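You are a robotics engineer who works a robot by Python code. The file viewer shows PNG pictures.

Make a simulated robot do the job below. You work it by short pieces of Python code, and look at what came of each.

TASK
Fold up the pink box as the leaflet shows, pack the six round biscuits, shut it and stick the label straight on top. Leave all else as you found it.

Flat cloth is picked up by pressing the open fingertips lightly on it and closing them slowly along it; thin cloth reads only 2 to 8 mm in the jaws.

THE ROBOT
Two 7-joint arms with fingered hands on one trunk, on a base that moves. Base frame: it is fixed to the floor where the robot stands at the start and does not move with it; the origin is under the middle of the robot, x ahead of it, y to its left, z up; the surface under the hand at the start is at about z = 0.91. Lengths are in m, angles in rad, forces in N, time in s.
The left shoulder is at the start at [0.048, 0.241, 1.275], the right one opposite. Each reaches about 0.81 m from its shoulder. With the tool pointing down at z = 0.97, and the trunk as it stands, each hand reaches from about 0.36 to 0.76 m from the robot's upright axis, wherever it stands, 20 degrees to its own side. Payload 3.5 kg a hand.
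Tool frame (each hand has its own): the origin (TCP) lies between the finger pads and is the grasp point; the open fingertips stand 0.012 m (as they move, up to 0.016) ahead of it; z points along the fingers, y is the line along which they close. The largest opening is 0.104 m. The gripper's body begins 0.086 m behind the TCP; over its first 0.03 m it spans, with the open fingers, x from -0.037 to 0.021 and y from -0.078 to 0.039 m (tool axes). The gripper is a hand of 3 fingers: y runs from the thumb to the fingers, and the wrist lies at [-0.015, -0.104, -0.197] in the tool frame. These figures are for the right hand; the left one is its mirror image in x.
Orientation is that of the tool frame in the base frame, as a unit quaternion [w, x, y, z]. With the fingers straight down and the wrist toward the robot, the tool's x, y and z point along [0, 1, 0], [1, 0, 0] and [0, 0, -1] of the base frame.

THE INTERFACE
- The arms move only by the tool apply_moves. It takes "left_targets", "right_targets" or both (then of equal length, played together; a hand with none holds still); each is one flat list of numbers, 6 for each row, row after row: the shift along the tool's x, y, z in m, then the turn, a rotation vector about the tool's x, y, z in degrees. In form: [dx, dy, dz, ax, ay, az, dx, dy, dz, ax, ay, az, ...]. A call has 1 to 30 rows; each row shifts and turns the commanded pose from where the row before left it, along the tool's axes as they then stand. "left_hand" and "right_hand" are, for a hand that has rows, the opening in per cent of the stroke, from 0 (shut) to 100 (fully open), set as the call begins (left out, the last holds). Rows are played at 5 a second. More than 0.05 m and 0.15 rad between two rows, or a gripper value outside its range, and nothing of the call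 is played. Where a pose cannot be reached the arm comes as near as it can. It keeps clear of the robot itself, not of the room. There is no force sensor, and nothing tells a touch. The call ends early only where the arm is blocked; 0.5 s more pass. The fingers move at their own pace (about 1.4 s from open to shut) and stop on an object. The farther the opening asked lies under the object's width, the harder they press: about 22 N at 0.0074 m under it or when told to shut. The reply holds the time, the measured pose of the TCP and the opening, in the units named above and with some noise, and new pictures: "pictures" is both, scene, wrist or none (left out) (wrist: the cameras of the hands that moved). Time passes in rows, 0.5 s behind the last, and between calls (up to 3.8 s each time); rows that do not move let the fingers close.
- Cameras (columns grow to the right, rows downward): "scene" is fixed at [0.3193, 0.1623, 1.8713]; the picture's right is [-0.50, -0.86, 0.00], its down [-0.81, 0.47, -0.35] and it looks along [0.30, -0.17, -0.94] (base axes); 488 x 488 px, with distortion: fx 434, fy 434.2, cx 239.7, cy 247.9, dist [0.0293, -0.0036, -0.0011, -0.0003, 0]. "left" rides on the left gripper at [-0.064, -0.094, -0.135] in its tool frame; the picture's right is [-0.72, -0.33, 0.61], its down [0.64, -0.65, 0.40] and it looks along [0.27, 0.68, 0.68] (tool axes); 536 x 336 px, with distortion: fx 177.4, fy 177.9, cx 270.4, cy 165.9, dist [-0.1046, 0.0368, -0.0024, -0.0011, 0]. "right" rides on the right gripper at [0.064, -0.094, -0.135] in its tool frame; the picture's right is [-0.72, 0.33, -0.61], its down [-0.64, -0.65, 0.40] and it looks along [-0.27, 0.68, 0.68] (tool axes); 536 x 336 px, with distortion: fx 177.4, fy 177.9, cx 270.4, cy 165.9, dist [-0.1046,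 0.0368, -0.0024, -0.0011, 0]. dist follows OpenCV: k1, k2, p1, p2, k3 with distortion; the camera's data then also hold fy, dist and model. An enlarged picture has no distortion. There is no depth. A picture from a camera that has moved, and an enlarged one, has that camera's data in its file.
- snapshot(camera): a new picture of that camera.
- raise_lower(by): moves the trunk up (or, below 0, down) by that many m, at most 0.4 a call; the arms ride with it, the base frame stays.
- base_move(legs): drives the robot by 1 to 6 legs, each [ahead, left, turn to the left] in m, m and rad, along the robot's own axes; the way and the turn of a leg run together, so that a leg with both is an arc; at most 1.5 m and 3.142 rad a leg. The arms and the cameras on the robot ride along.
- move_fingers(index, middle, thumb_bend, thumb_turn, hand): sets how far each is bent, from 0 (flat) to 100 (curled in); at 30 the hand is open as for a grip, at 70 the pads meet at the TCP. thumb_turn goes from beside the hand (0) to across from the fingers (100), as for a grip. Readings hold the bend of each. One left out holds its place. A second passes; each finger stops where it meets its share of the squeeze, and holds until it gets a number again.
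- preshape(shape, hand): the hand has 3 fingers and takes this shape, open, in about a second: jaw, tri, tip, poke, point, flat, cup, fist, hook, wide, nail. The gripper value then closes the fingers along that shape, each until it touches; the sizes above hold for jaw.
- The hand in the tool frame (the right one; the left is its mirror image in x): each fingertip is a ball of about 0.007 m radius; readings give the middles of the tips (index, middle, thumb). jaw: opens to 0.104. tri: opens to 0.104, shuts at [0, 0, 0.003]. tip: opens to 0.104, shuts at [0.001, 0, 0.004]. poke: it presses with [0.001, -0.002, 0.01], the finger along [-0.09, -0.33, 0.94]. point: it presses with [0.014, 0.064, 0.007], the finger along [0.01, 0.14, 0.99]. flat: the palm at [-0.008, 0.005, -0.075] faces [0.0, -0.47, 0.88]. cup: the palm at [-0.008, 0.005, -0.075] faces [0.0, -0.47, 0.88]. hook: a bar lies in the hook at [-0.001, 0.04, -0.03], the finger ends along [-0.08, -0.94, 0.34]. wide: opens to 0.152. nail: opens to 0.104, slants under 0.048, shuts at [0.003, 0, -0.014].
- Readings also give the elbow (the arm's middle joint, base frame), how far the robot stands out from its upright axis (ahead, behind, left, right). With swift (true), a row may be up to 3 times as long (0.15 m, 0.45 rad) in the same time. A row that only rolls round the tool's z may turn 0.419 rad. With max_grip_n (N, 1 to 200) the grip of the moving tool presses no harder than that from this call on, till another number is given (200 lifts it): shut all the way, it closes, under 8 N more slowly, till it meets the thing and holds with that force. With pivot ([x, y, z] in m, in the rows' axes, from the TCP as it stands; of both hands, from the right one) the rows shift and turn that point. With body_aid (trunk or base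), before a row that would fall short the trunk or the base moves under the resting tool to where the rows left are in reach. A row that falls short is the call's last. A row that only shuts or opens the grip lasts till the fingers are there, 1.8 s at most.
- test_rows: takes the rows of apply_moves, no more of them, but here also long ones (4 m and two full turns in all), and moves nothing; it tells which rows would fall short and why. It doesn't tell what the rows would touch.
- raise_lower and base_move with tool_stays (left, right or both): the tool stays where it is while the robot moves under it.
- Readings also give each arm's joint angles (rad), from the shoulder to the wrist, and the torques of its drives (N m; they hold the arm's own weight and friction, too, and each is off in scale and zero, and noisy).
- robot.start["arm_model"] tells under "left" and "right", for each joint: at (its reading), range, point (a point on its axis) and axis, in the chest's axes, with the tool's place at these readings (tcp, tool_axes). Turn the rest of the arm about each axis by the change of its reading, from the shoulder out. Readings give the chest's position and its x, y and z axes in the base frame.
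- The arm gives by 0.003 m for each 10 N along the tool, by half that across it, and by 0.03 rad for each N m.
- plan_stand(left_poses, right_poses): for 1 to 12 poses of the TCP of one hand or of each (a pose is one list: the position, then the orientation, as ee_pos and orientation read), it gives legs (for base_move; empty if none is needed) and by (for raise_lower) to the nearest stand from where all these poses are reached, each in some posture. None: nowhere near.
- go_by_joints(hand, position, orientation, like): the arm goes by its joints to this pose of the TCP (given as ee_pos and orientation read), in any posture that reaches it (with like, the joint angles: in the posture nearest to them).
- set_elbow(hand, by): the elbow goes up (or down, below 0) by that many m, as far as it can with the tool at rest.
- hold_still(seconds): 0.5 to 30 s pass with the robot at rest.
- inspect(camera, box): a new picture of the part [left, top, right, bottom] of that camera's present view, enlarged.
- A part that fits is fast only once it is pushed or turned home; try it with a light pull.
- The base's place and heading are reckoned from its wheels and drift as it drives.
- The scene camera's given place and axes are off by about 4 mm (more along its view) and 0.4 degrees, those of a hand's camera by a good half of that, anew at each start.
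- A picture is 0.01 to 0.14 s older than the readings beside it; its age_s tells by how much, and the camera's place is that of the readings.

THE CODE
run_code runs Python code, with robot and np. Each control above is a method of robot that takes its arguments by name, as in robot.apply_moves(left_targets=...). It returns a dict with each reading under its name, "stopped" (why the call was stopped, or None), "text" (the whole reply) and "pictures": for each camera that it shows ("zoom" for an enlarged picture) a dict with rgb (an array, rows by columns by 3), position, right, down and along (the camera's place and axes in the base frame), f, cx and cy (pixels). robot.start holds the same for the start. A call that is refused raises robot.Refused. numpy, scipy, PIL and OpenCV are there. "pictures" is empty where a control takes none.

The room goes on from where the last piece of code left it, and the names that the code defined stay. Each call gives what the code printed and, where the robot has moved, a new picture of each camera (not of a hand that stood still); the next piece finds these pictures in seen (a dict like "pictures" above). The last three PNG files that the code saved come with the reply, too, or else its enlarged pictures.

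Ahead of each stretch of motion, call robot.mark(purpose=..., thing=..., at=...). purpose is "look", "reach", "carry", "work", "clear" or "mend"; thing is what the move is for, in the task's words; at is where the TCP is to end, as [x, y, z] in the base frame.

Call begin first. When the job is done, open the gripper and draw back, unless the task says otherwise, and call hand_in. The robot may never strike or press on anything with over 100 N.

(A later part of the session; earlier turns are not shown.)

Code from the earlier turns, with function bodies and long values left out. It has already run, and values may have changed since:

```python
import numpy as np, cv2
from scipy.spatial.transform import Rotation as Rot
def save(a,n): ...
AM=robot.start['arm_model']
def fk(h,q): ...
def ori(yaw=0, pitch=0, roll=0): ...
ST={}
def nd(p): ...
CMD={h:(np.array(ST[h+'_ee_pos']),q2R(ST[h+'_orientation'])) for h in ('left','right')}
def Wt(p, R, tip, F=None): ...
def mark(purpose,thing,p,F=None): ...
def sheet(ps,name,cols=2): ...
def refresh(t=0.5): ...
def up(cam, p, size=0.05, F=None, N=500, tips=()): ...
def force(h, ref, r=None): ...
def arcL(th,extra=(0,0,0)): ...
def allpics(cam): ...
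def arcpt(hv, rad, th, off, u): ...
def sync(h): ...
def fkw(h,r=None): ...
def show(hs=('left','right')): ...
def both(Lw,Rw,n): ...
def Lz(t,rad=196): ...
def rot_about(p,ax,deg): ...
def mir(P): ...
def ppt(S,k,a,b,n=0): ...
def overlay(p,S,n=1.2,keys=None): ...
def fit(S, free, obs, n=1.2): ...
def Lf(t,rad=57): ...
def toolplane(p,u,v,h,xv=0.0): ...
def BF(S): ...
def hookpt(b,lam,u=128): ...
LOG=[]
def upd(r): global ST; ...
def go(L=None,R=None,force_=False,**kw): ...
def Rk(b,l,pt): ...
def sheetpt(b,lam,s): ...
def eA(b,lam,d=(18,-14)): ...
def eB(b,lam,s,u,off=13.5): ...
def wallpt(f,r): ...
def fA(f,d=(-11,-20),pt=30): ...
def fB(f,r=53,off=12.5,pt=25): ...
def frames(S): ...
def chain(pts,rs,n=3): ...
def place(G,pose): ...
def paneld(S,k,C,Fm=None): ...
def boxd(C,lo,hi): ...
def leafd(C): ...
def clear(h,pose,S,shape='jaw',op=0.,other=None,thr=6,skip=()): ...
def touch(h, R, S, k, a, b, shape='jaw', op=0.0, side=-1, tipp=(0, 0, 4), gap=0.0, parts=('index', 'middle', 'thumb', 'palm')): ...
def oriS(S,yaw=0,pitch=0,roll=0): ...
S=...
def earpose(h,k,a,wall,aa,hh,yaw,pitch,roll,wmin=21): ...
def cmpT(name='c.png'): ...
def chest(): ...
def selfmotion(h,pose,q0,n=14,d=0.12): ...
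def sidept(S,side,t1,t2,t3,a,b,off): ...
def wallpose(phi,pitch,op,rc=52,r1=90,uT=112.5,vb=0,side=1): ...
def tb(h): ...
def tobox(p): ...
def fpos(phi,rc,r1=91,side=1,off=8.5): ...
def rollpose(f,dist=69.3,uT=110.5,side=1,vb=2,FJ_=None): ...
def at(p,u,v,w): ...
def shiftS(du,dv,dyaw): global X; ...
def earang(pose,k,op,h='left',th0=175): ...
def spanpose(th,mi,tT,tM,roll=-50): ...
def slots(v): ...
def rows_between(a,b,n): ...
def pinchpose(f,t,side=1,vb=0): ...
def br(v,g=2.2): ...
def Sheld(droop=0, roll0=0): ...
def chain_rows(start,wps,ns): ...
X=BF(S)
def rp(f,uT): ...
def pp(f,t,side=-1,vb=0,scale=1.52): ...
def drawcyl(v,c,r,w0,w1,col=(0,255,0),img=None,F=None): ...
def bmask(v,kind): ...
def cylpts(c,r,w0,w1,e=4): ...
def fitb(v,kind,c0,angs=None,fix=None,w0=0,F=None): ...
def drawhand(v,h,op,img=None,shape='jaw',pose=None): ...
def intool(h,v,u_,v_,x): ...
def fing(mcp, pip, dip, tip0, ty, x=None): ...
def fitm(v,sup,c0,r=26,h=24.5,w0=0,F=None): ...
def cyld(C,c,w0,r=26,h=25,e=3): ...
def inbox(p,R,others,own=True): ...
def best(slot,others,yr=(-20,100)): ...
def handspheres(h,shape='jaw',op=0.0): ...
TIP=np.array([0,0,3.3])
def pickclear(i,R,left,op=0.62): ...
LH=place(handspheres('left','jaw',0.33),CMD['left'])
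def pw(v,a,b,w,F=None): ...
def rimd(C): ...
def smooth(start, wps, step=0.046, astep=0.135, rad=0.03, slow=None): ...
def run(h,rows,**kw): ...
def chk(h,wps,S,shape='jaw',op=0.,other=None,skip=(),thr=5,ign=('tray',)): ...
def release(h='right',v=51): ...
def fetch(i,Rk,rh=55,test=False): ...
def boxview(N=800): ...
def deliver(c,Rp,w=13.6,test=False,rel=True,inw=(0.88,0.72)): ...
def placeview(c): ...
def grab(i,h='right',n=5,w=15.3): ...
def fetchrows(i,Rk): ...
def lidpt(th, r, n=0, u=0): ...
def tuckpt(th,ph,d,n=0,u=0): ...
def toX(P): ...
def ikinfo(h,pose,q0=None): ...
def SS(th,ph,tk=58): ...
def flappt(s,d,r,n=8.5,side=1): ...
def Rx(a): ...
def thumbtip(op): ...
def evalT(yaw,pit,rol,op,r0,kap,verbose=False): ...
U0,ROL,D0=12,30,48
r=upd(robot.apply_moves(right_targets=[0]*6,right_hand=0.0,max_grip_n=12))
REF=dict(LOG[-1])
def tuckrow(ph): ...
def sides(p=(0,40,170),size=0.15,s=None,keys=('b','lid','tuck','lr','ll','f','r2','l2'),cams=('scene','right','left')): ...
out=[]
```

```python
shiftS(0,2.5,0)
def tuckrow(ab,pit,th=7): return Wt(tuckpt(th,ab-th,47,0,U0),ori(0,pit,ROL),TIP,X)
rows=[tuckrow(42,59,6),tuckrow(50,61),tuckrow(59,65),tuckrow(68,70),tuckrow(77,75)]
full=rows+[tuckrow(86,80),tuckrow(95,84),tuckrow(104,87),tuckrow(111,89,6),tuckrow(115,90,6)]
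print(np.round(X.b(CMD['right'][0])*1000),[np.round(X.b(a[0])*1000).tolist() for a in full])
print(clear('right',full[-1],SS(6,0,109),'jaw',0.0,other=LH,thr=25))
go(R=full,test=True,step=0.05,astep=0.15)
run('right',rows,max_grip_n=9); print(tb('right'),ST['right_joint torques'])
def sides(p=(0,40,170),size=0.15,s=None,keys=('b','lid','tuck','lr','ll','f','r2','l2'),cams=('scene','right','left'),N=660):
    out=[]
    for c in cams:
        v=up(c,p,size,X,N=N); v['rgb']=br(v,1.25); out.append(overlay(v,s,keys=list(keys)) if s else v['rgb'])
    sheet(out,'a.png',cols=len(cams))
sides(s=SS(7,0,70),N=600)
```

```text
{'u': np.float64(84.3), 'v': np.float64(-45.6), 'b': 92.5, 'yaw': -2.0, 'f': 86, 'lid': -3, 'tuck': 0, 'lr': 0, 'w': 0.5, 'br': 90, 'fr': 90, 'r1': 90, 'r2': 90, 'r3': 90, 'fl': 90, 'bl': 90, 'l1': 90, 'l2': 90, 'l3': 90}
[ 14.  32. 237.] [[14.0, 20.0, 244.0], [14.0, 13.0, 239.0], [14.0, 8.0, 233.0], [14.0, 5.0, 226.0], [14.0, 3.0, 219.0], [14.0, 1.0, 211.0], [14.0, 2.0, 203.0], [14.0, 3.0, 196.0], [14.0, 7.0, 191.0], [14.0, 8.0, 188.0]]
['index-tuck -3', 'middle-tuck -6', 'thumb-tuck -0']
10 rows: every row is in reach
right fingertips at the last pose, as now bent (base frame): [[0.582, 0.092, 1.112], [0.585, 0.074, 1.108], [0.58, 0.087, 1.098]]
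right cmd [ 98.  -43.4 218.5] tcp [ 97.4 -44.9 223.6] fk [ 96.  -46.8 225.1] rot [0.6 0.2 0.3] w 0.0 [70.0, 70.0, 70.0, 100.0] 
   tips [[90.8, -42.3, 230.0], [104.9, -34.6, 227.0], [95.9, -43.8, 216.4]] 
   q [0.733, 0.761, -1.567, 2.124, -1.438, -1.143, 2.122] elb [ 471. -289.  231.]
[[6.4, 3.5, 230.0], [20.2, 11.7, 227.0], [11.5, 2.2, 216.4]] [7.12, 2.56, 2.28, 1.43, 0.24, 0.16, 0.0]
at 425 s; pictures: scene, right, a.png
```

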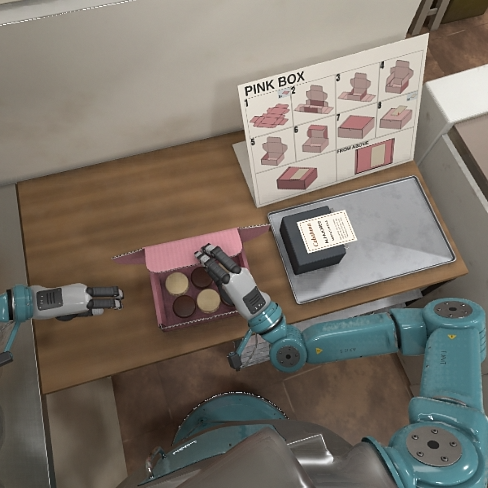

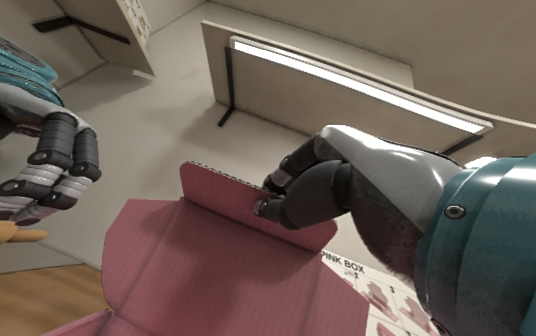

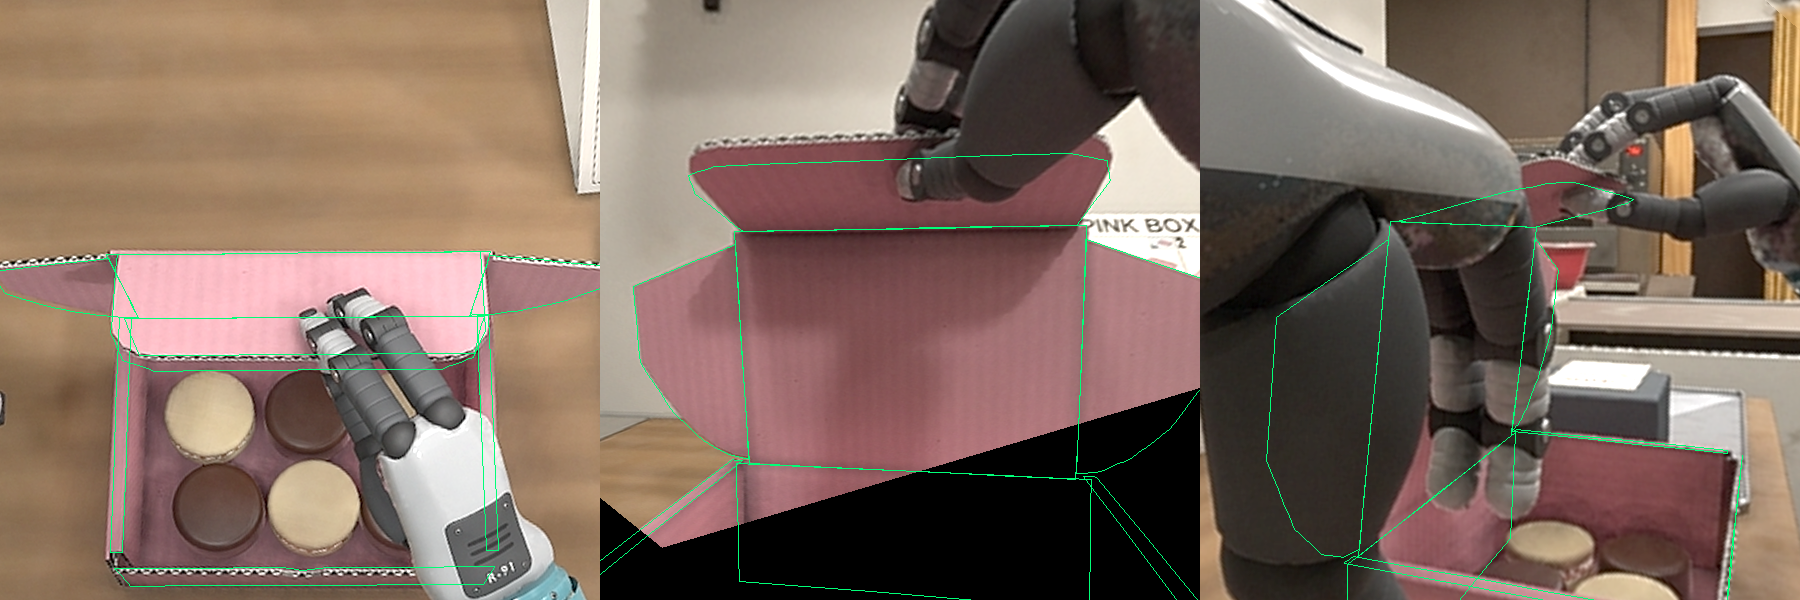

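```python
print(len(LOG))
def linkR(h,q):
    m=AM[h]; Rr=np.eye(3); Rs=[]; axs=[]
    for j in range(7):
        a=np.array(m['axis'][j]); a=a/np.linalg.norm(a); axs.append(Rr@a); Rr=Rr@Rot.from_rotvec(a*(q[j]-m['at'][j])).as_matrix(); Rs.append(Rr)
    return axs,Rs
def feats(h,l,j):
    axs,Rs=linkR(h,l[h+'_joint angles']); g=np.array(l['chest axes'])@np.array([0,0,-1.]); c=np.cross(g,axs[j])
    return np.r_[np.concatenate([c@Rs[k] for k in range(j,7)]),1]
GRAV={}
for h in ('left','right'):
    L=[]; sg=[]; s=np.zeros(7); prev=None
    for l in LOG:
        q=np.array(l[h+'_joint angles'])
        if prev is not None and np.abs(q-prev).max()<0.008: continue
        if prev is not None: d=q-prev; s=np.where(np.abs(d)>0.006,np.sign(d),s)
        L.append(l); sg.append(s.copy()); prev=q
    sg=np.array(sg); GRAV[h]=[]
    for j in range(7):
        A=np.array([np.r_[feats(h,l,j),sg[i,j]] for i,l in enumerate(L)]); y=np.array([l[h+'_joint torques'][j] for l in L]); w=np.ones(len(y))
        for it in range(20):
            x=np.linalg.solve(A.T@(A*w[:,None])+2e-3*np.eye(A.shape[1]),A.T@(w*y)); e=y-A@x; sd=1.48*np.median(np.abs(e))+1e-3; w=1/(1+(e/sd/1.5)**2)
        GRAV[h].append((x,sd))
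    print(h,len(L),[round(g[1],2) for g in GRAV[h]],[round(g[0][-1],2) for g in GRAV[h]])
def wrench(h,l=None):
    l=l or ST; q=np.array(l[h+'_joint angles']); cR=np.array(l['chest axes']).T; p,_,_=fk(h,q)
    J=np.stack([(fk(h,q+1e-4*np.eye(7)[i])[0]-p)/1e-4 for i in range(7)],1)
    dt=np.array([l[h+'_joint torques'][j]-feats(h,l,j)@GRAV[h][j][0][:-1] for j in range(7)]); w=1/np.array([g[1]+abs(g[0][-1]) for g in GRAV[h]])
    F=np.linalg.lstsq(J.T*w[:,None],-dt*w,rcond=None)[0]; return np.round(X.db(cR@F),1),np.round(dt,2)
for l in LOG[-8:]: print(l['clock'],wrench('right',l))
```

```text
165
left 66 [np.float64(0.99), np.float64(0.67), np.float64(0.77), np.float64(0.68), np.float64(0.29), np.float64(0.24), np.float64(0.06)] [np.float64(0.21), np.float64(0.01), np.float64(0.09), np.float64(0.2), np.float64(0.03), np.float64(-0.05), np.float64(-0.0)]
right 77 [np.float64(0.48), np.float64(0.5), np.float64(0.32), np.float64(0.34), np.float64(0.11), np.float64(0.12), np.float64(0.08)] [np.float64(0.02), np.float64(0.16), np.float64(0.14), np.float64(0.06), np.float64(-0.01), np.float64(0.01), np.float64(-0.03)]
413.5 (array([ 0.9, -0.7,  1.4]), array([ 0.07, -0.19, -0.29, -0.56,  0.03,  0.05, -0.01]))
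415.0 (array([-0.4,  0.6, -1. ]), array([ 0.33,  0.29,  0.09,  0.19,  0.07,  0.1 , -0.07]))
415.9 (array([ 0.6, -0.1,  0.2]), array([ 0.43, -0.77, -0.21, -0.06,  0.03,  0.05,  0.01]))
417.9 (array([-0.8,  0.7, -0.9]), array([ 0.12,  0.3 ,  0.27,  0.46, -0.04, -0.04,  0.06]))
419.8 (array([-0.6,  0.7, -1.3]), array([0.85, 0.1 , 0.2 , 0.06, 0.02, 0.06, 0.04]))
422.1 (array([ 0.6, -2.2,  8.4]), array([-4.76,  0.62, -3.04, -3.77,  1.16,  0.17, -0.32]))
422.9 (array([ 0.6, -1.8,  6.7]), array([-3.6 , -0.25, -2.6 , -2.88,  0.94,  0.09, -0.36]))
424.5 (array([ 0.7, -2.3,  1.2]), array([-0.14, -0.08, -0.23, -2.07,  0.08,  0.07, -0.08]))
at 425 s; pictures: none, as the robot has not moved
```

```python
rows=[tuckrow(86,80),tuckrow(95,84),tuckrow(104,87),tuckrow(112,89,6),tuckrow(119,90,6)]
print(clear('right',rows[-1],SS(6,0,113),'jaw',0.0,other=LH,thr=25))
run('right',rows); print(tb('right'),ST['right_joint torques']); REF=dict(LOG[-1])
sides(s=SS(6,0,108),N=600)
```

```text
['wrist-f 23', 'index-tuck -3', 'middle-tuck -7', 'thumb-tuck -0']
right cmd [ 98.3 -36.5 184.7] tcp [ 96.  -39.  190.2] fk [ 96.4 -39.6 190.2] rot [0.8 0.1 0.3] w 0.0 [71.0, 68.0, 70.0, 100.0] 
   tips [[89.5, -39.4, 194.1], [102.9, -29.6, 199.0], [95.3, -36.7, 182.1]] 
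   q [0.702, 0.648, -1.618, 1.768, -1.815, -1.295, 2.351] elb [ 442. -282.  205.]
[[5.0, 6.4, 194.1], [18.0, 16.6, 199.0], [10.7, 9.3, 182.1]] [6.91, 1.85, 1.88, 1.12, 0.44, 0.32, 0.09]
at 426 s; pictures: scene, right, a.png
```

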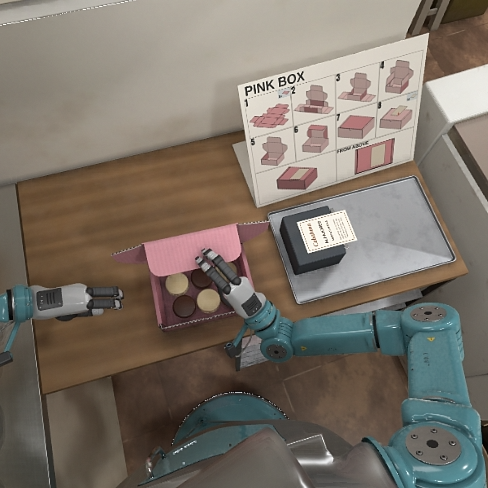

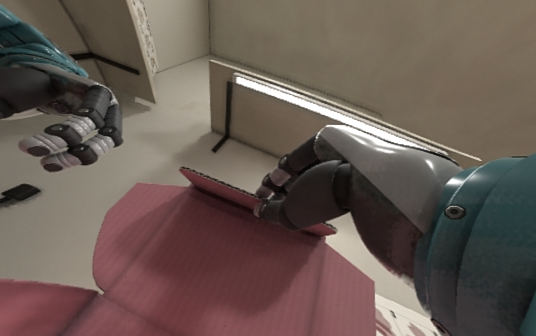

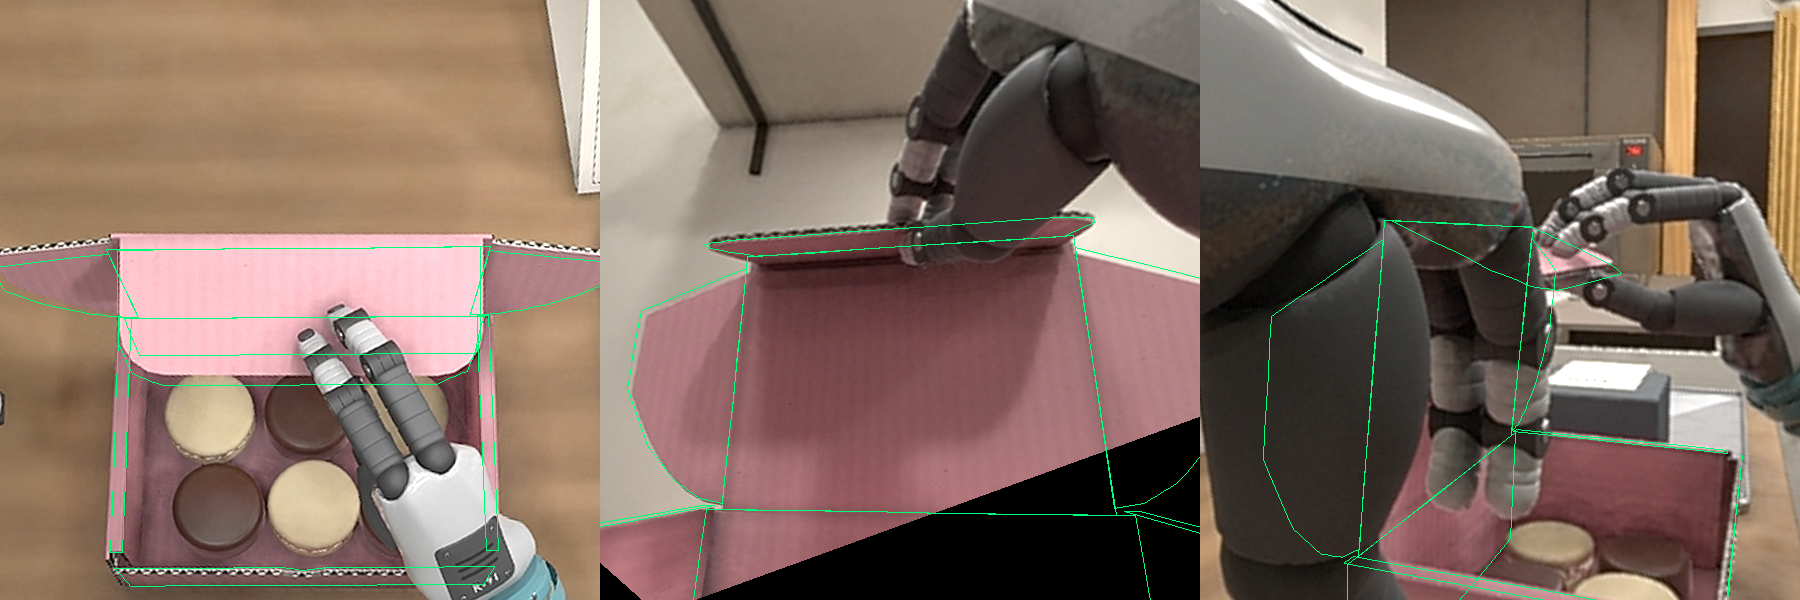

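```python
mark('clear','tuck of the lid',(20,0,218),X)
rows=[Wt((12,9,190),ori(0,89,ROL),TIP,X),Wt((12,8,199),ori(0,86,ROL),TIP,X),Wt((13,6,208),ori(0,82,ROL),TIP,X),Wt((14,4,215),ori(0,78,ROL),TIP,X),Wt((16,2,219),ori(0,74,ROL),TIP,X)]
run('right',rows,rh=48); print(tb('right'),ST['right_joint torques'],wrench('right'))
sides(s=SS(2,0,55),N=600)
```

```text
right cmd [101.9 -47.  219.8] tcp [101.2 -46.4 221.1] fk [101.1 -46.1 221. ] rot [0.1 0.  0.2] w 0.0494 [50.0, 51.0, 51.0, 100.0] 
   tips [[94.4, -36.4, 253.4], [108.8, -29.2, 250.2], [100.2, -52.7, 189.0]] 
   q [0.726, 0.78, -1.564, 2.145, -1.414, -1.14, 2.11] elb [ 472. -292.  230.]
[[9.8, 9.6, 253.4], [23.9, 17.2, 250.2], [16.1, -6.5, 189.0]] [9.46, 1.57, 4.13, 3.12, -0.33, -0.16, 0.04] (array([ 2.5, -4.7, -3.4]), array([ 2.36, -1.24,  1.66, -0.4 , -0.47, -0.25, -0.04]))
at 428 s; pictures: scene, right, a.png
```

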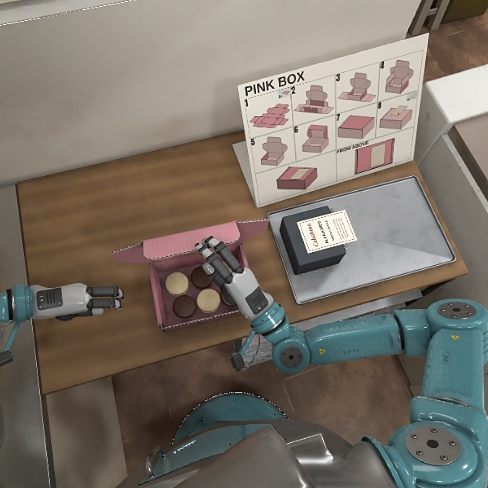

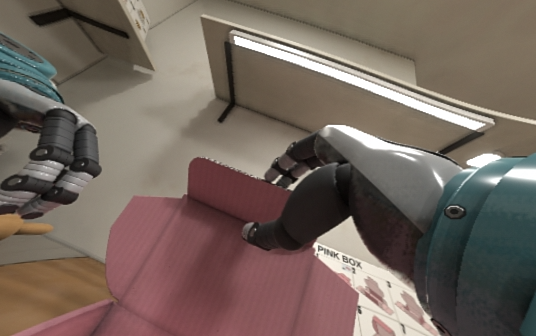

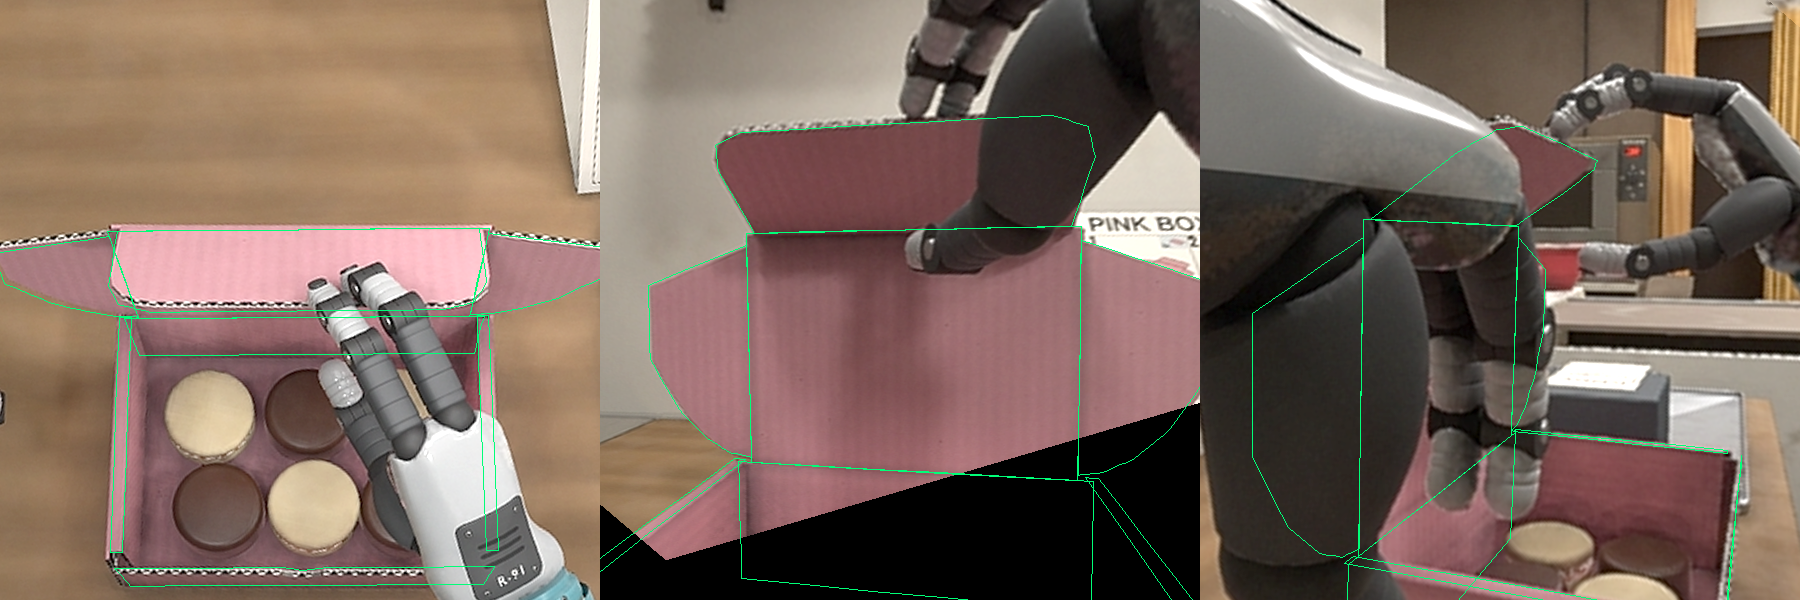

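```python
S['lid']=-0.8; S['tuck']=53; S['ll']=0
def SS(th,ph,tk=53): 
    s=dict(S); s['lid']=th-(S['b']-90); s['lr']=s['ll']=ph; s['tuck']=tk; return s
OP=0.47
print(force('right',LOG[-3],LOG[-1]))
for cand in [(25,15,55),(27,12,55),(28,10,58)]:
    print(cand); evalT(*cand,OP,76,0.7,verbose=True)
def mirror(pose):
    p=X.b(pose[0]); R=X.R.T@pose[1]; M=np.diag([-1.,1,1]); return (X.w(M@p),X.R@(M@R@M))
def sweeppose(th,ph,d,R,r0=76,gap=0):
    s=SS(th,ph); Fm=frames(s); G=handspheres('right','jaw',OP); T=np.array(chain([tuple(G['thumb'][i,:3]) for i in (0,3,6,9)],[17,12,9,7.2],n=8))
    for n in np.arange(40,5,-0.25):
        pose=Wt(flappt(s,d,r0,n),R,thumbtip(OP),X); C=place({'t':T},pose)['t']; dd=paneld(s,'lr',C,Fm)
        if dd.min()<=gap: break
    return pose,n,int(dd.argmin())
PLAN=[(2,0,49,ori(-22,15,55),7),(2,0,49,ori(-22,15,55),0),(7,10,48,ori(-22,15,55),0),(9,25,48,ori(-22,15,55),0),(9,40,48,ori(-20,15,55),0),(9,55,48,ori(-12,15,55),0),(8,70,46,ori(0,14,55),0),(8,86,44,ori(13,13,55),0),(8,103,42,ori(26,12,55),0)]
SW=[]
for th,ph,d,R,g in PLAN:
    pose,n,k=sweeppose(th,ph,d,R,gap=g); SW.append(pose); s=SS(th,ph)
    print(ph,'n',n,'sphere',k,'thumb',np.round(X.b(pose[0]+pose[1]@thumbtip(OP)/1000)*1000),clear('right',pose,s,'jaw',OP,thr=12),clear('left',mirror(pose),s,'jaw',OP,thr=3))
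for h in ('right','left'):
    q=ST[h+'_joint angles']
    for i in (0,4,8):
        q,s_=ikinfo(h,SW[i] if h=='right' else mirror(SW[i]),q); print(h,i,s_)
```

```text
[ 1.2 -1.5 -4.7]
(25, 15, 55)
[(0, 0, 'thumb-lr', np.float64(1.2)), (6, 25, 'thumb-lr', np.float64(4.9)), (12, 50, 'thumb-lr', np.float64(10.5)), (12, 75, 'index-lid', np.float64(6.3)), (10, 102, 'thumb-lr', np.float64(14.4)), (20, 102, 'thumb-lr', np.float64(14.2)), (35, 102, 'thumb-lr', np.float64(14.1)), (50, 102, 'thumb-r2', np.float64(12.1))]
[[4.7, 64.9, 87.2], [5.4, 64.9, 82.9], [5.8, 64.9, 78.4], [5.8, 64.9, 74.0]]
(27, 12, 55)
[(0, 0, 'thumb-lr', np.float64(1.6)), (6, 25, 'thumb-lr', np.float64(5.5)), (12, 50, 'thumb-lr', np.float64(11.1)), (12, 75, 'index-lid', np.float64(5.5)), (10, 102, 'thumb-lr', np.float64(14.0)), (20, 102, 'thumb-lr', np.float64(13.9)), (35, 102, 'thumb-lr', np.float64(13.8)), (50, 102, 'thumb-r2', np.float64(12.8))]
[[4.1, 62.6, 84.1], [4.5, 62.6, 79.8], [4.6, 62.6, 75.5], [4.4, 62.6, 71.1]]
(28, 10, 58)
[(0, 0, 'thumb-lr', np.float64(2.4)), (6, 25, 'thumb-lr', np.float64(6.3)), (12, 50, 'thumb-lr', np.float64(11.8)), (12, 75, 'index-lid', np.float64(5.1)), (10, 102, 'thumb-lr', np.float64(14.1)), (20, 102, 'thumb-lr', np.float64(14.0)), (35, 102, 'thumb-lr', np.float64(13.9)), (50, 102, 'thumb-r2', np.float64(12.9))]
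[[3.7, 61.6, 82.1], [4.1, 61.6, 77.9], [4.0, 61.6, 73.6], [3.7, 61.6, 69.3]]
0 n 40.0 sphere 12 thumb [142. 105. 151.] ['thumb-lr 6'] []
0 n 33.0 sphere 13 thumb [142.  98. 150.] ['thumb-lr -0'] ['thumb-ll -0']
10 n 26.25 sphere 15 thumb [145.  76. 151.] ['thumb-lr 1'] ['thumb-ll 1']
25 n 19.25 sphere 16 thumb [145.  53. 148.] ['thumb-lr -0'] ['thumb-ll -0']
40 n 12.5 sphere 18 thumb [138.  34. 145.] ['thumb-lr 0'] ['thumb-ll 0']
55 n 8.5 sphere 24 thumb [128.  21. 143.] ['thumb-lr 0'] ['thumb-ll 0']
70 n 8.5 sphere 24 thumb [117.  16. 143.] ['thumb-lr -0'] ['thumb-ll 0']
86 n 8.5 sphere 24 thumb [105.  13. 142.] ['index-lid 7', 'index-lr 11', 'middle-lid 11', 'thumb-lr -0'] ['thumb-ll 0']
103 n 8.5 sphere 24 thumb [ 93.  13. 142.] ['index-lid 2', 'middle-lid 7', 'thumb-lr -0'] ['index-lid 2', 'thumb-ll 0']
right 0 e0 m0.62 q[0.7, 1.0, -1.0, 1.9, -0.1, -0.5, 2.2] elb[522.0, -320.0, 272.0]
right 4 e0 m0.39 q[0.2, 1.0, -0.6, 2.1, -0.0, -0.5, 1.9] elb[526.0, -385.0, 242.0]
right 8 e0 m0.88 q[0.4, 0.5, -0.3, 1.6, 1.6, -1.1, -0.0] elb[426.0, -320.0, 175.0]
left 0 e0 m0.46 q[0.3, 0.1, -0.1, 1.9, 0.4, -0.8, 0.6] elb[-215.0, -343.0, 125.0]
left 4 e0 m0.42 q[0.1, 0.3, -0.2, 2.1, 0.4, -0.8, 0.9] elb[-274.0, -397.0, 122.0]
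left 8 e0 m0.72 q[0.5, 0.3, -0.3, 1.6, 1.4, -1.1, 0.0] elb[-286.0, -289.0, 162.0]
at 428 s; pictures: none, as the robot has not moved
```

```python
PLAN=[(2,0,ori(-15,15,55),20),(6,10,ori(-15,15,55),20),(8,22,ori(-15,15,55),19),(8,35,ori(-15,15,55),19),(8,48,ori(-14,15,55),18)]
SW=[]; SWS=[]
for th,ph,R,kt in PLAN:
    for d in np.arange(68,46,-0.5):
        pose,n,k=sweeppose(th,ph,d,R)
        if k<=kt: break
    SW.append(pose); SWS.append((th,ph)); print(ph,'d',d,'n',n,'k',k,np.round(X.b(pose[0]+pose[1]@thumbtip(OP)/1000)*1000))
for th,ph,d,R in [(8,61,46,ori(-6,15,55)),(8,75,44.5,ori(4,14,55)),(8,89,43,ori(15,13,55)),(8,103,42,ori(26,12,55))]:
    pose,n,k=sweeppose(th,ph,d,R); SW.append(pose); SWS.append((th,ph)); print(ph,'d',d,'n',n,'k',k,np.round(X.b(pose[0]+pose[1]@thumbtip(OP)/1000)*1000))
def shX(pose,d): return (pose[0]+X.dw(np.array(d,float)/1000),pose[1])
Rs=ori(-15,15,55); TT=thumbtip(OP)
pre=shX(SW[0],(3,6,0))
wr=[Wt((40,-22,222),ori(0,68,ROL),TIP,X),Wt((150,-25,190),ori(-8,40,45),TIP,X),Wt((190,55,158),Rs,TT,X),Wt((186,98,152),Rs,TT,X),pre]
rowsR=smooth(CMD['right'],wr,rad=0.025,slow=(0.01,0.014))
wl=[mirror(Wt((205,20,140),ori(35,22,35),TT,X)),mirror(Wt((188,98,152),ori(-8,15,52),TT,X)),mirror(pre)]
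rowsL=smooth(CMD['left'],wl,rad=0.025,slow=(0.01,0.014))
print(len(rowsR),len(rowsL)); chk('right',rowsR,S,'jaw',OP,thr=4); print('--'); chk('left',rowsL,S,'jaw',OP,thr=4)
go(L=rowsL,R=rowsR,step=0.05,astep=0.15,test=True);
print(clear('right',rowsR[-3],S,'jaw',OP,thr=40))
```

```text
0 d 62.5 n 14.0 k 20 [155.  79. 150.]
10 d 60.0 n 13.5 k 20 [154.  63. 149.]
22 d 55.5 n 13.5 k 19 [150.  49. 148.]
35 d 53.0 n 11.25 k 19 [143.  36. 146.]
48 d 47.0 n 8.5 k 18 [131.  28. 145.]
61 d 46 n 8.5 k 24 [123.  21. 144.]
75 d 44.5 n 8.5 k 24 [113.  16. 143.]
89 d 43 n 8.5 k 24 [103.  13. 143.]
103 d 42 n 8.5 k 24 [ 93.  13. 142.]
12 14
[ 28.  -8. 220.] ['index-tuck 0', 'middle-tuck -7']
[ 39. -16. 220.] ['middle-tuck -3']
[ 49. -23. 220.] ['middle-tuck 4']
--
14 rows: every row is in reach
left fingertips at the last pose, as now bent (base frame): [[0.753, 0.22, 1.081], [0.758, 0.23, 1.068], [0.709, 0.227, 1.065]]
right fingertips at the last pose, as now bent (base frame): [[0.665, -0.104, 1.085], [0.662, -0.114, 1.071], [0.61, -0.075, 1.064]]
['thumb-lr 30']
at 428 s; pictures: scene
```

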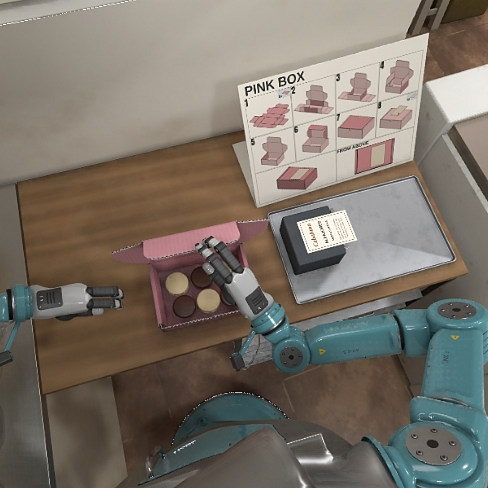

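```python
pre=shX(SW[0],(-2,9,0))
wr=[Wt((34,-26,231),ori(0,68,ROL),TIP,X),Wt((150,-28,195),ori(-8,40,45),TIP,X),Wt((190,55,158),Rs,TT,X),Wt((184,100,152),Rs,TT,X),pre]
rowsR=smooth(CMD['right'],wr,rad=0.025,slow=(0.01,0.016),astep=0.145)
wl=[mirror(Wt((205,20,140),ori(35,22,35),TT,X)),mirror(Wt((186,100,152),ori(-8,15,52),TT,X)),mirror(pre)]
rowsL=smooth(CMD['left'],wl,rad=0.025,slow=(0.01,0.016),astep=0.145)
print(len(rowsR),len(rowsL)); chk('right',rowsR,S,'jaw',OP,thr=4); chk('left',rowsL,S,'jaw',OP,thr=4)
mark('reach','side flaps of the lid',X.b(pre[0])*1000,X)
go(L=rowsL,R=rowsR,step=0.05,astep=0.15,lh=32.5); print(tb('left'),tb('right'),ST['left_fingertips'])
REF=dict(LOG[-1])
def flapviews(s,p=(125,60,150),size=0.075,N=600):
    o=[]
    v=up('left',(-p[0],p[1],p[2]),size,X,N=N); v['rgb']=br(v,1.2); o.append(overlay(v,s,keys=['ll','lid','l2']))
    v=up('right',p,size,X,N=N); v['rgb']=br(v,1.2); o.append(overlay(v,s,keys=['lr','lid','r2']))
    sheet(o,'a.png',cols=2)
    v=up('scene',(0,20,120),0.19,X,N=1100); v['rgb']=br(v,1.2); save(overlay(v,s,keys=['ll','lr','lid','tuck','l2','r2','f'])[200:900],'b.png')
flapviews(S)
```

```text
11 13
[ 27. -10. 223.] ['index-tuck 3', 'middle-tuck -6']
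[ 36. -18. 225.] ['middle-tuck 2']
[163. 116. 160.] ['thumb-lr 4']
[-190.   43.  152.] ['index-ll 4']
[-163.  116.  160.] ['thumb-ll 4']
left cmd [-74.9  76.5 159.7] tcp [-74.2  77.7 160.8] fk [-73.1  77.8 161.1] rot [-0.1 -0.   0.2] w 0.0487 [51.0, 51.0, 52.0, 100.0] 
   tips [[-74.8, 109.1, 171.6], [-84.8, 109.7, 157.9], [-63.7, 48.2, 149.8]] 
   q [0.318, 0.394, -0.304, 1.859, 0.635, -0.695, 0.831] elb [-307. -332.  148.]
right cmd [251.6  65.1 159.7] tcp [249.6  64.8 161.7] fk [250.5  64.9 160. ] rot [ 0.3 -0.2 -0. ] w 0.0496 [51.0, 51.0, 51.0, 100.0] 
   tips [[251.9, 95.5, 172.9], [262.3, 97.0, 159.8], [238.8, 35.8, 151.0]] 
   q [0.958, 1.126, -1.365, 1.881, -0.346, -0.311, 2.578] elb [ 540. -315.  319.]
[[-164.4, 149.0, 171.6], [-174.4, 149.3, 157.9], [-151.2, 88.6, 149.8]] [[162.6, 146.9, 172.9], [172.9, 148.8, 159.8], [151.6, 86.8, 151.0]] [[-0.0058, 0.0324, 0.0039], [0.0111, 0.0317, 0.0041], [0.0002, -0.0329, 0.0043]]
at 431 s; pictures: scene, right, left, a.png, b.png
```

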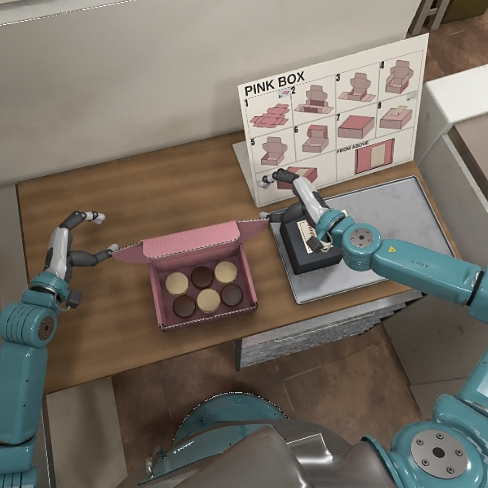

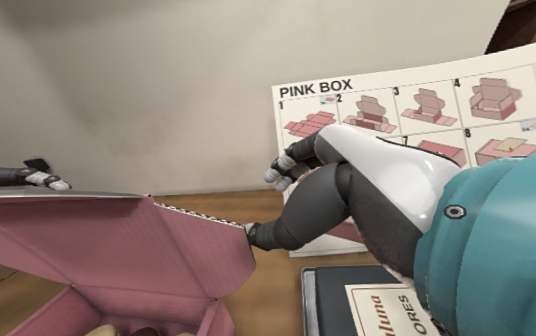

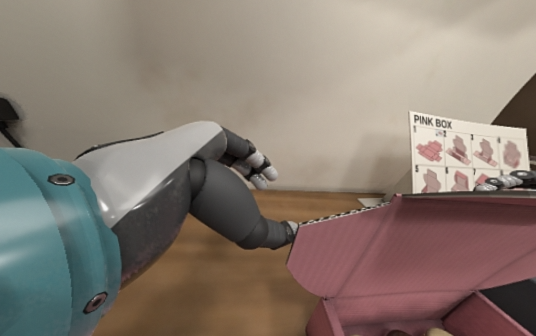

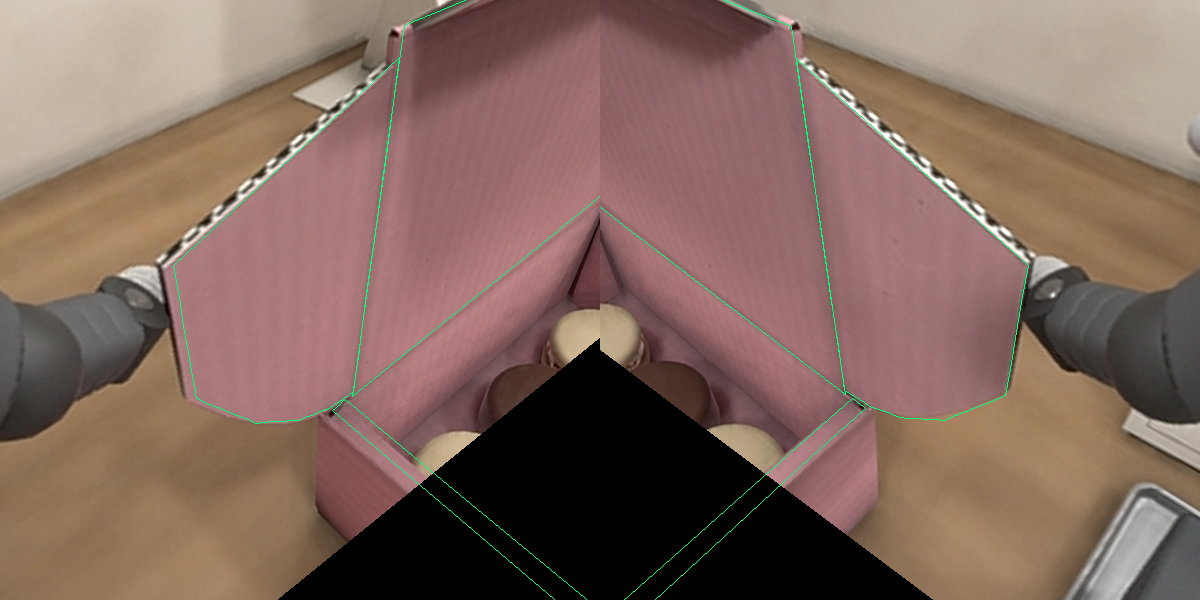

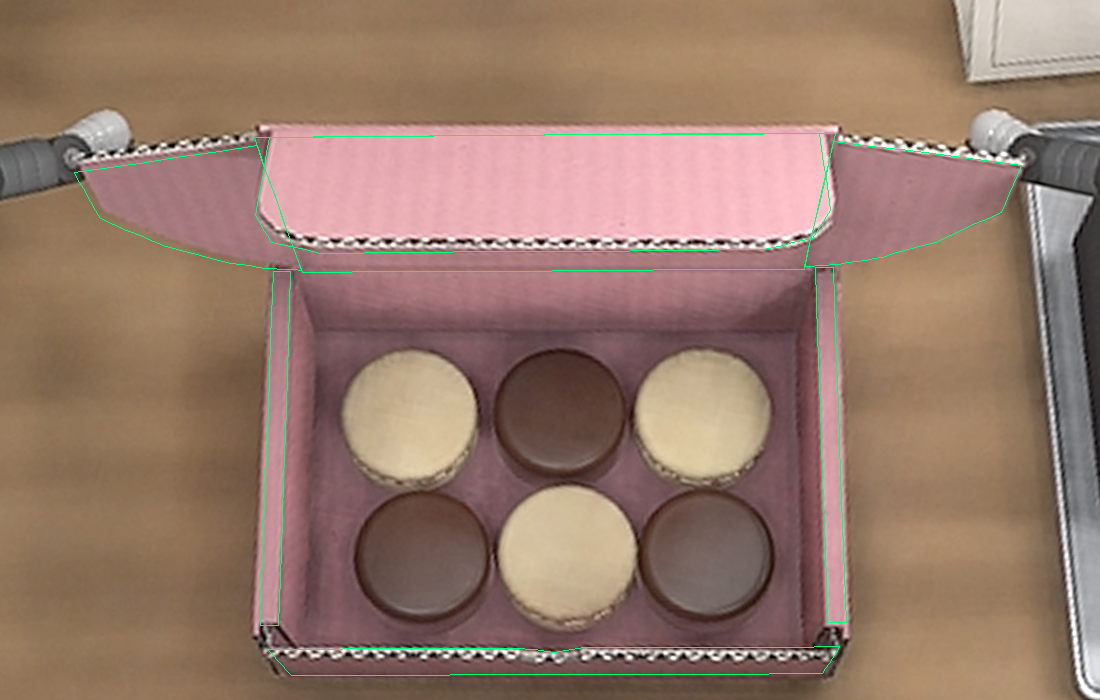

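```python
mark('work','side flaps of the lid',X.b(SW[-1][0])*1000,X)
rr=[shX(SW[0],(-2,0,0)),shX(SW[1],(-2.5,1,0)),shX(SW[2],(-2,0,0)),shX(SW[3],(-1,0,0)),SW[4]]
go(L=[mirror(a) for a in rr],R=rr,step=0.018,astep=0.15); print(tb('left'),tb('right'),force('left',REF),force('right',REF))
flapviews(SS(8,48),p=(115,40,140))
```

```text
left cmd [-54.7  15.6 154.5] tcp [-53.9  16.4 154.8] fk [-54.   16.6 154.6] rot [-0.  -0.2 -0.2] w 0.0498 [51.0, 51.0, 53.0, 99.0] 
   tips [[-53.9, 47.8, 165.6], [-63.8, 48.7, 151.9], [-43.6, -13.8, 145.6]] 
   q [0.134, 0.38, -0.286, 2.068, 0.538, -0.726, 0.874] elb [-307. -382.  134.]
right cmd [227.3   5.8 154.5] tcp [227.2   4.3 155.8] fk [226.8   4.8 155.2] rot [ 0.2 -0.   0. ] w 0.0496 [51.0, 51.0, 50.0, 99.0] 
   tips [[229.0, 35.1, 166.9], [239.3, 36.8, 153.8], [215.0, -24.4, 146.0]] 
   q [0.799, 1.197, -1.306, 2.1, -0.44, -0.438, 2.595] elb [ 552. -343.  313.]
[[-141.3, 88.5, 165.6], [-151.3, 89.1, 151.9], [-129.0, 27.3, 145.6]] [[141.8, 85.7, 166.9], [152.0, 87.8, 153.8], [129.9, 25.7, 146.0]] [-0.1  1.5  0. ] [-1.3  3.3  0.3]
at 432 s; pictures: scene, right, left, a.png, b.png
```

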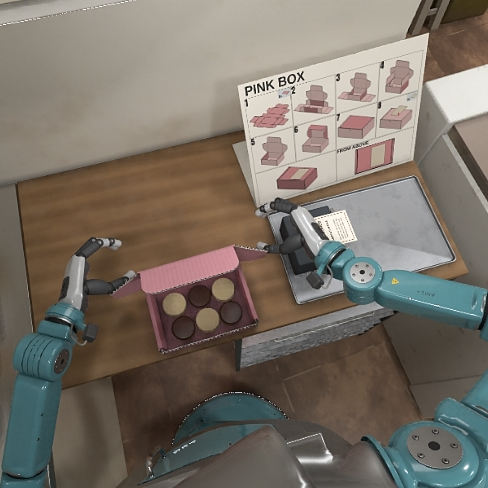

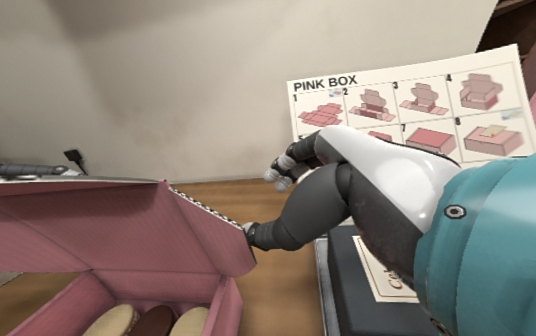

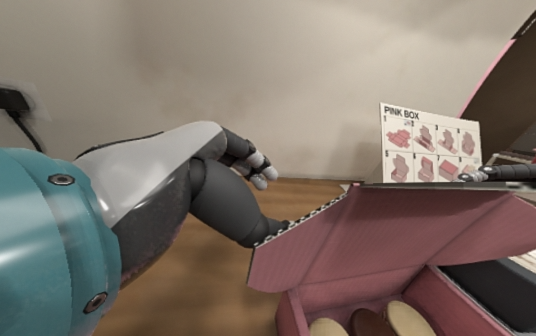

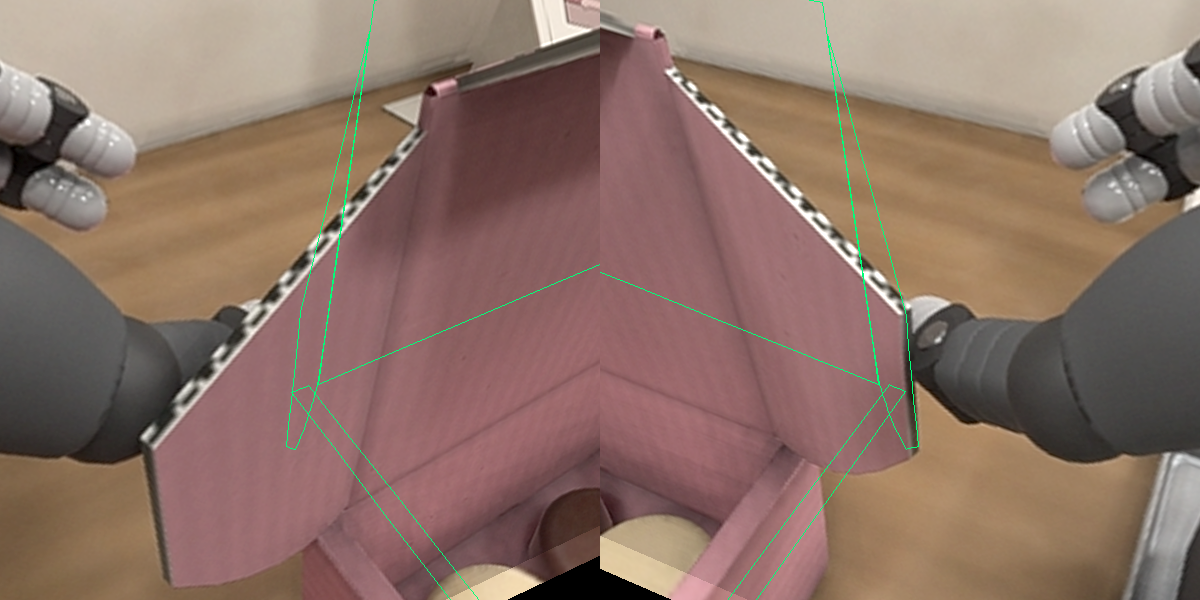

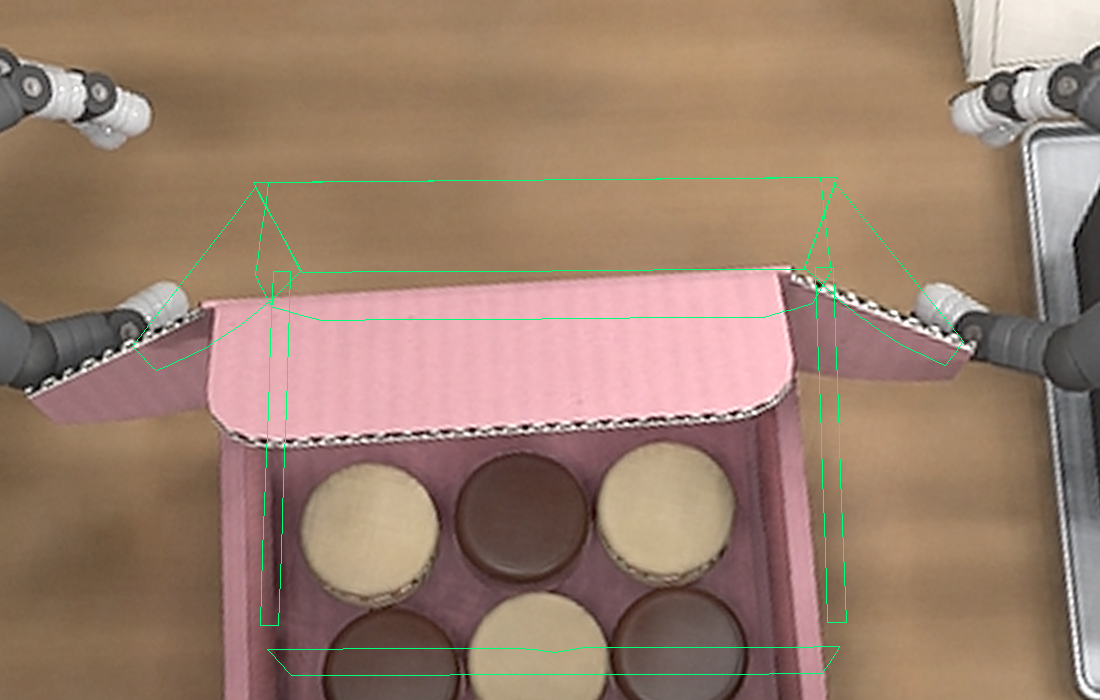

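```python
shiftS(-14,-42,3)
vs=up('scene',(0,10,90),0.19,X,N=1000); vs['rgb']=br(vs,1.2)
save(overlay(vs,SS(6,18),keys=['ll','lr','lid','tuck','l2','r2','f']),'a.png')
```

```text
{'u': np.float64(68.8), 'v': np.float64(-87.1), 'b': 92.5, 'yaw': 1.0, 'f': 86, 'lid': -0.8, 'tuck': 53, 'lr': 0, 'w': 0.5, 'br': 90, 'fr': 90, 'r1': 90, 'r2': 90, 'r3': 90, 'fl': 90, 'bl': 90, 'l1': 90, 'l2': 90, 'l3': 90, 'll': 0}
at 432 s; pictures: a.png
```

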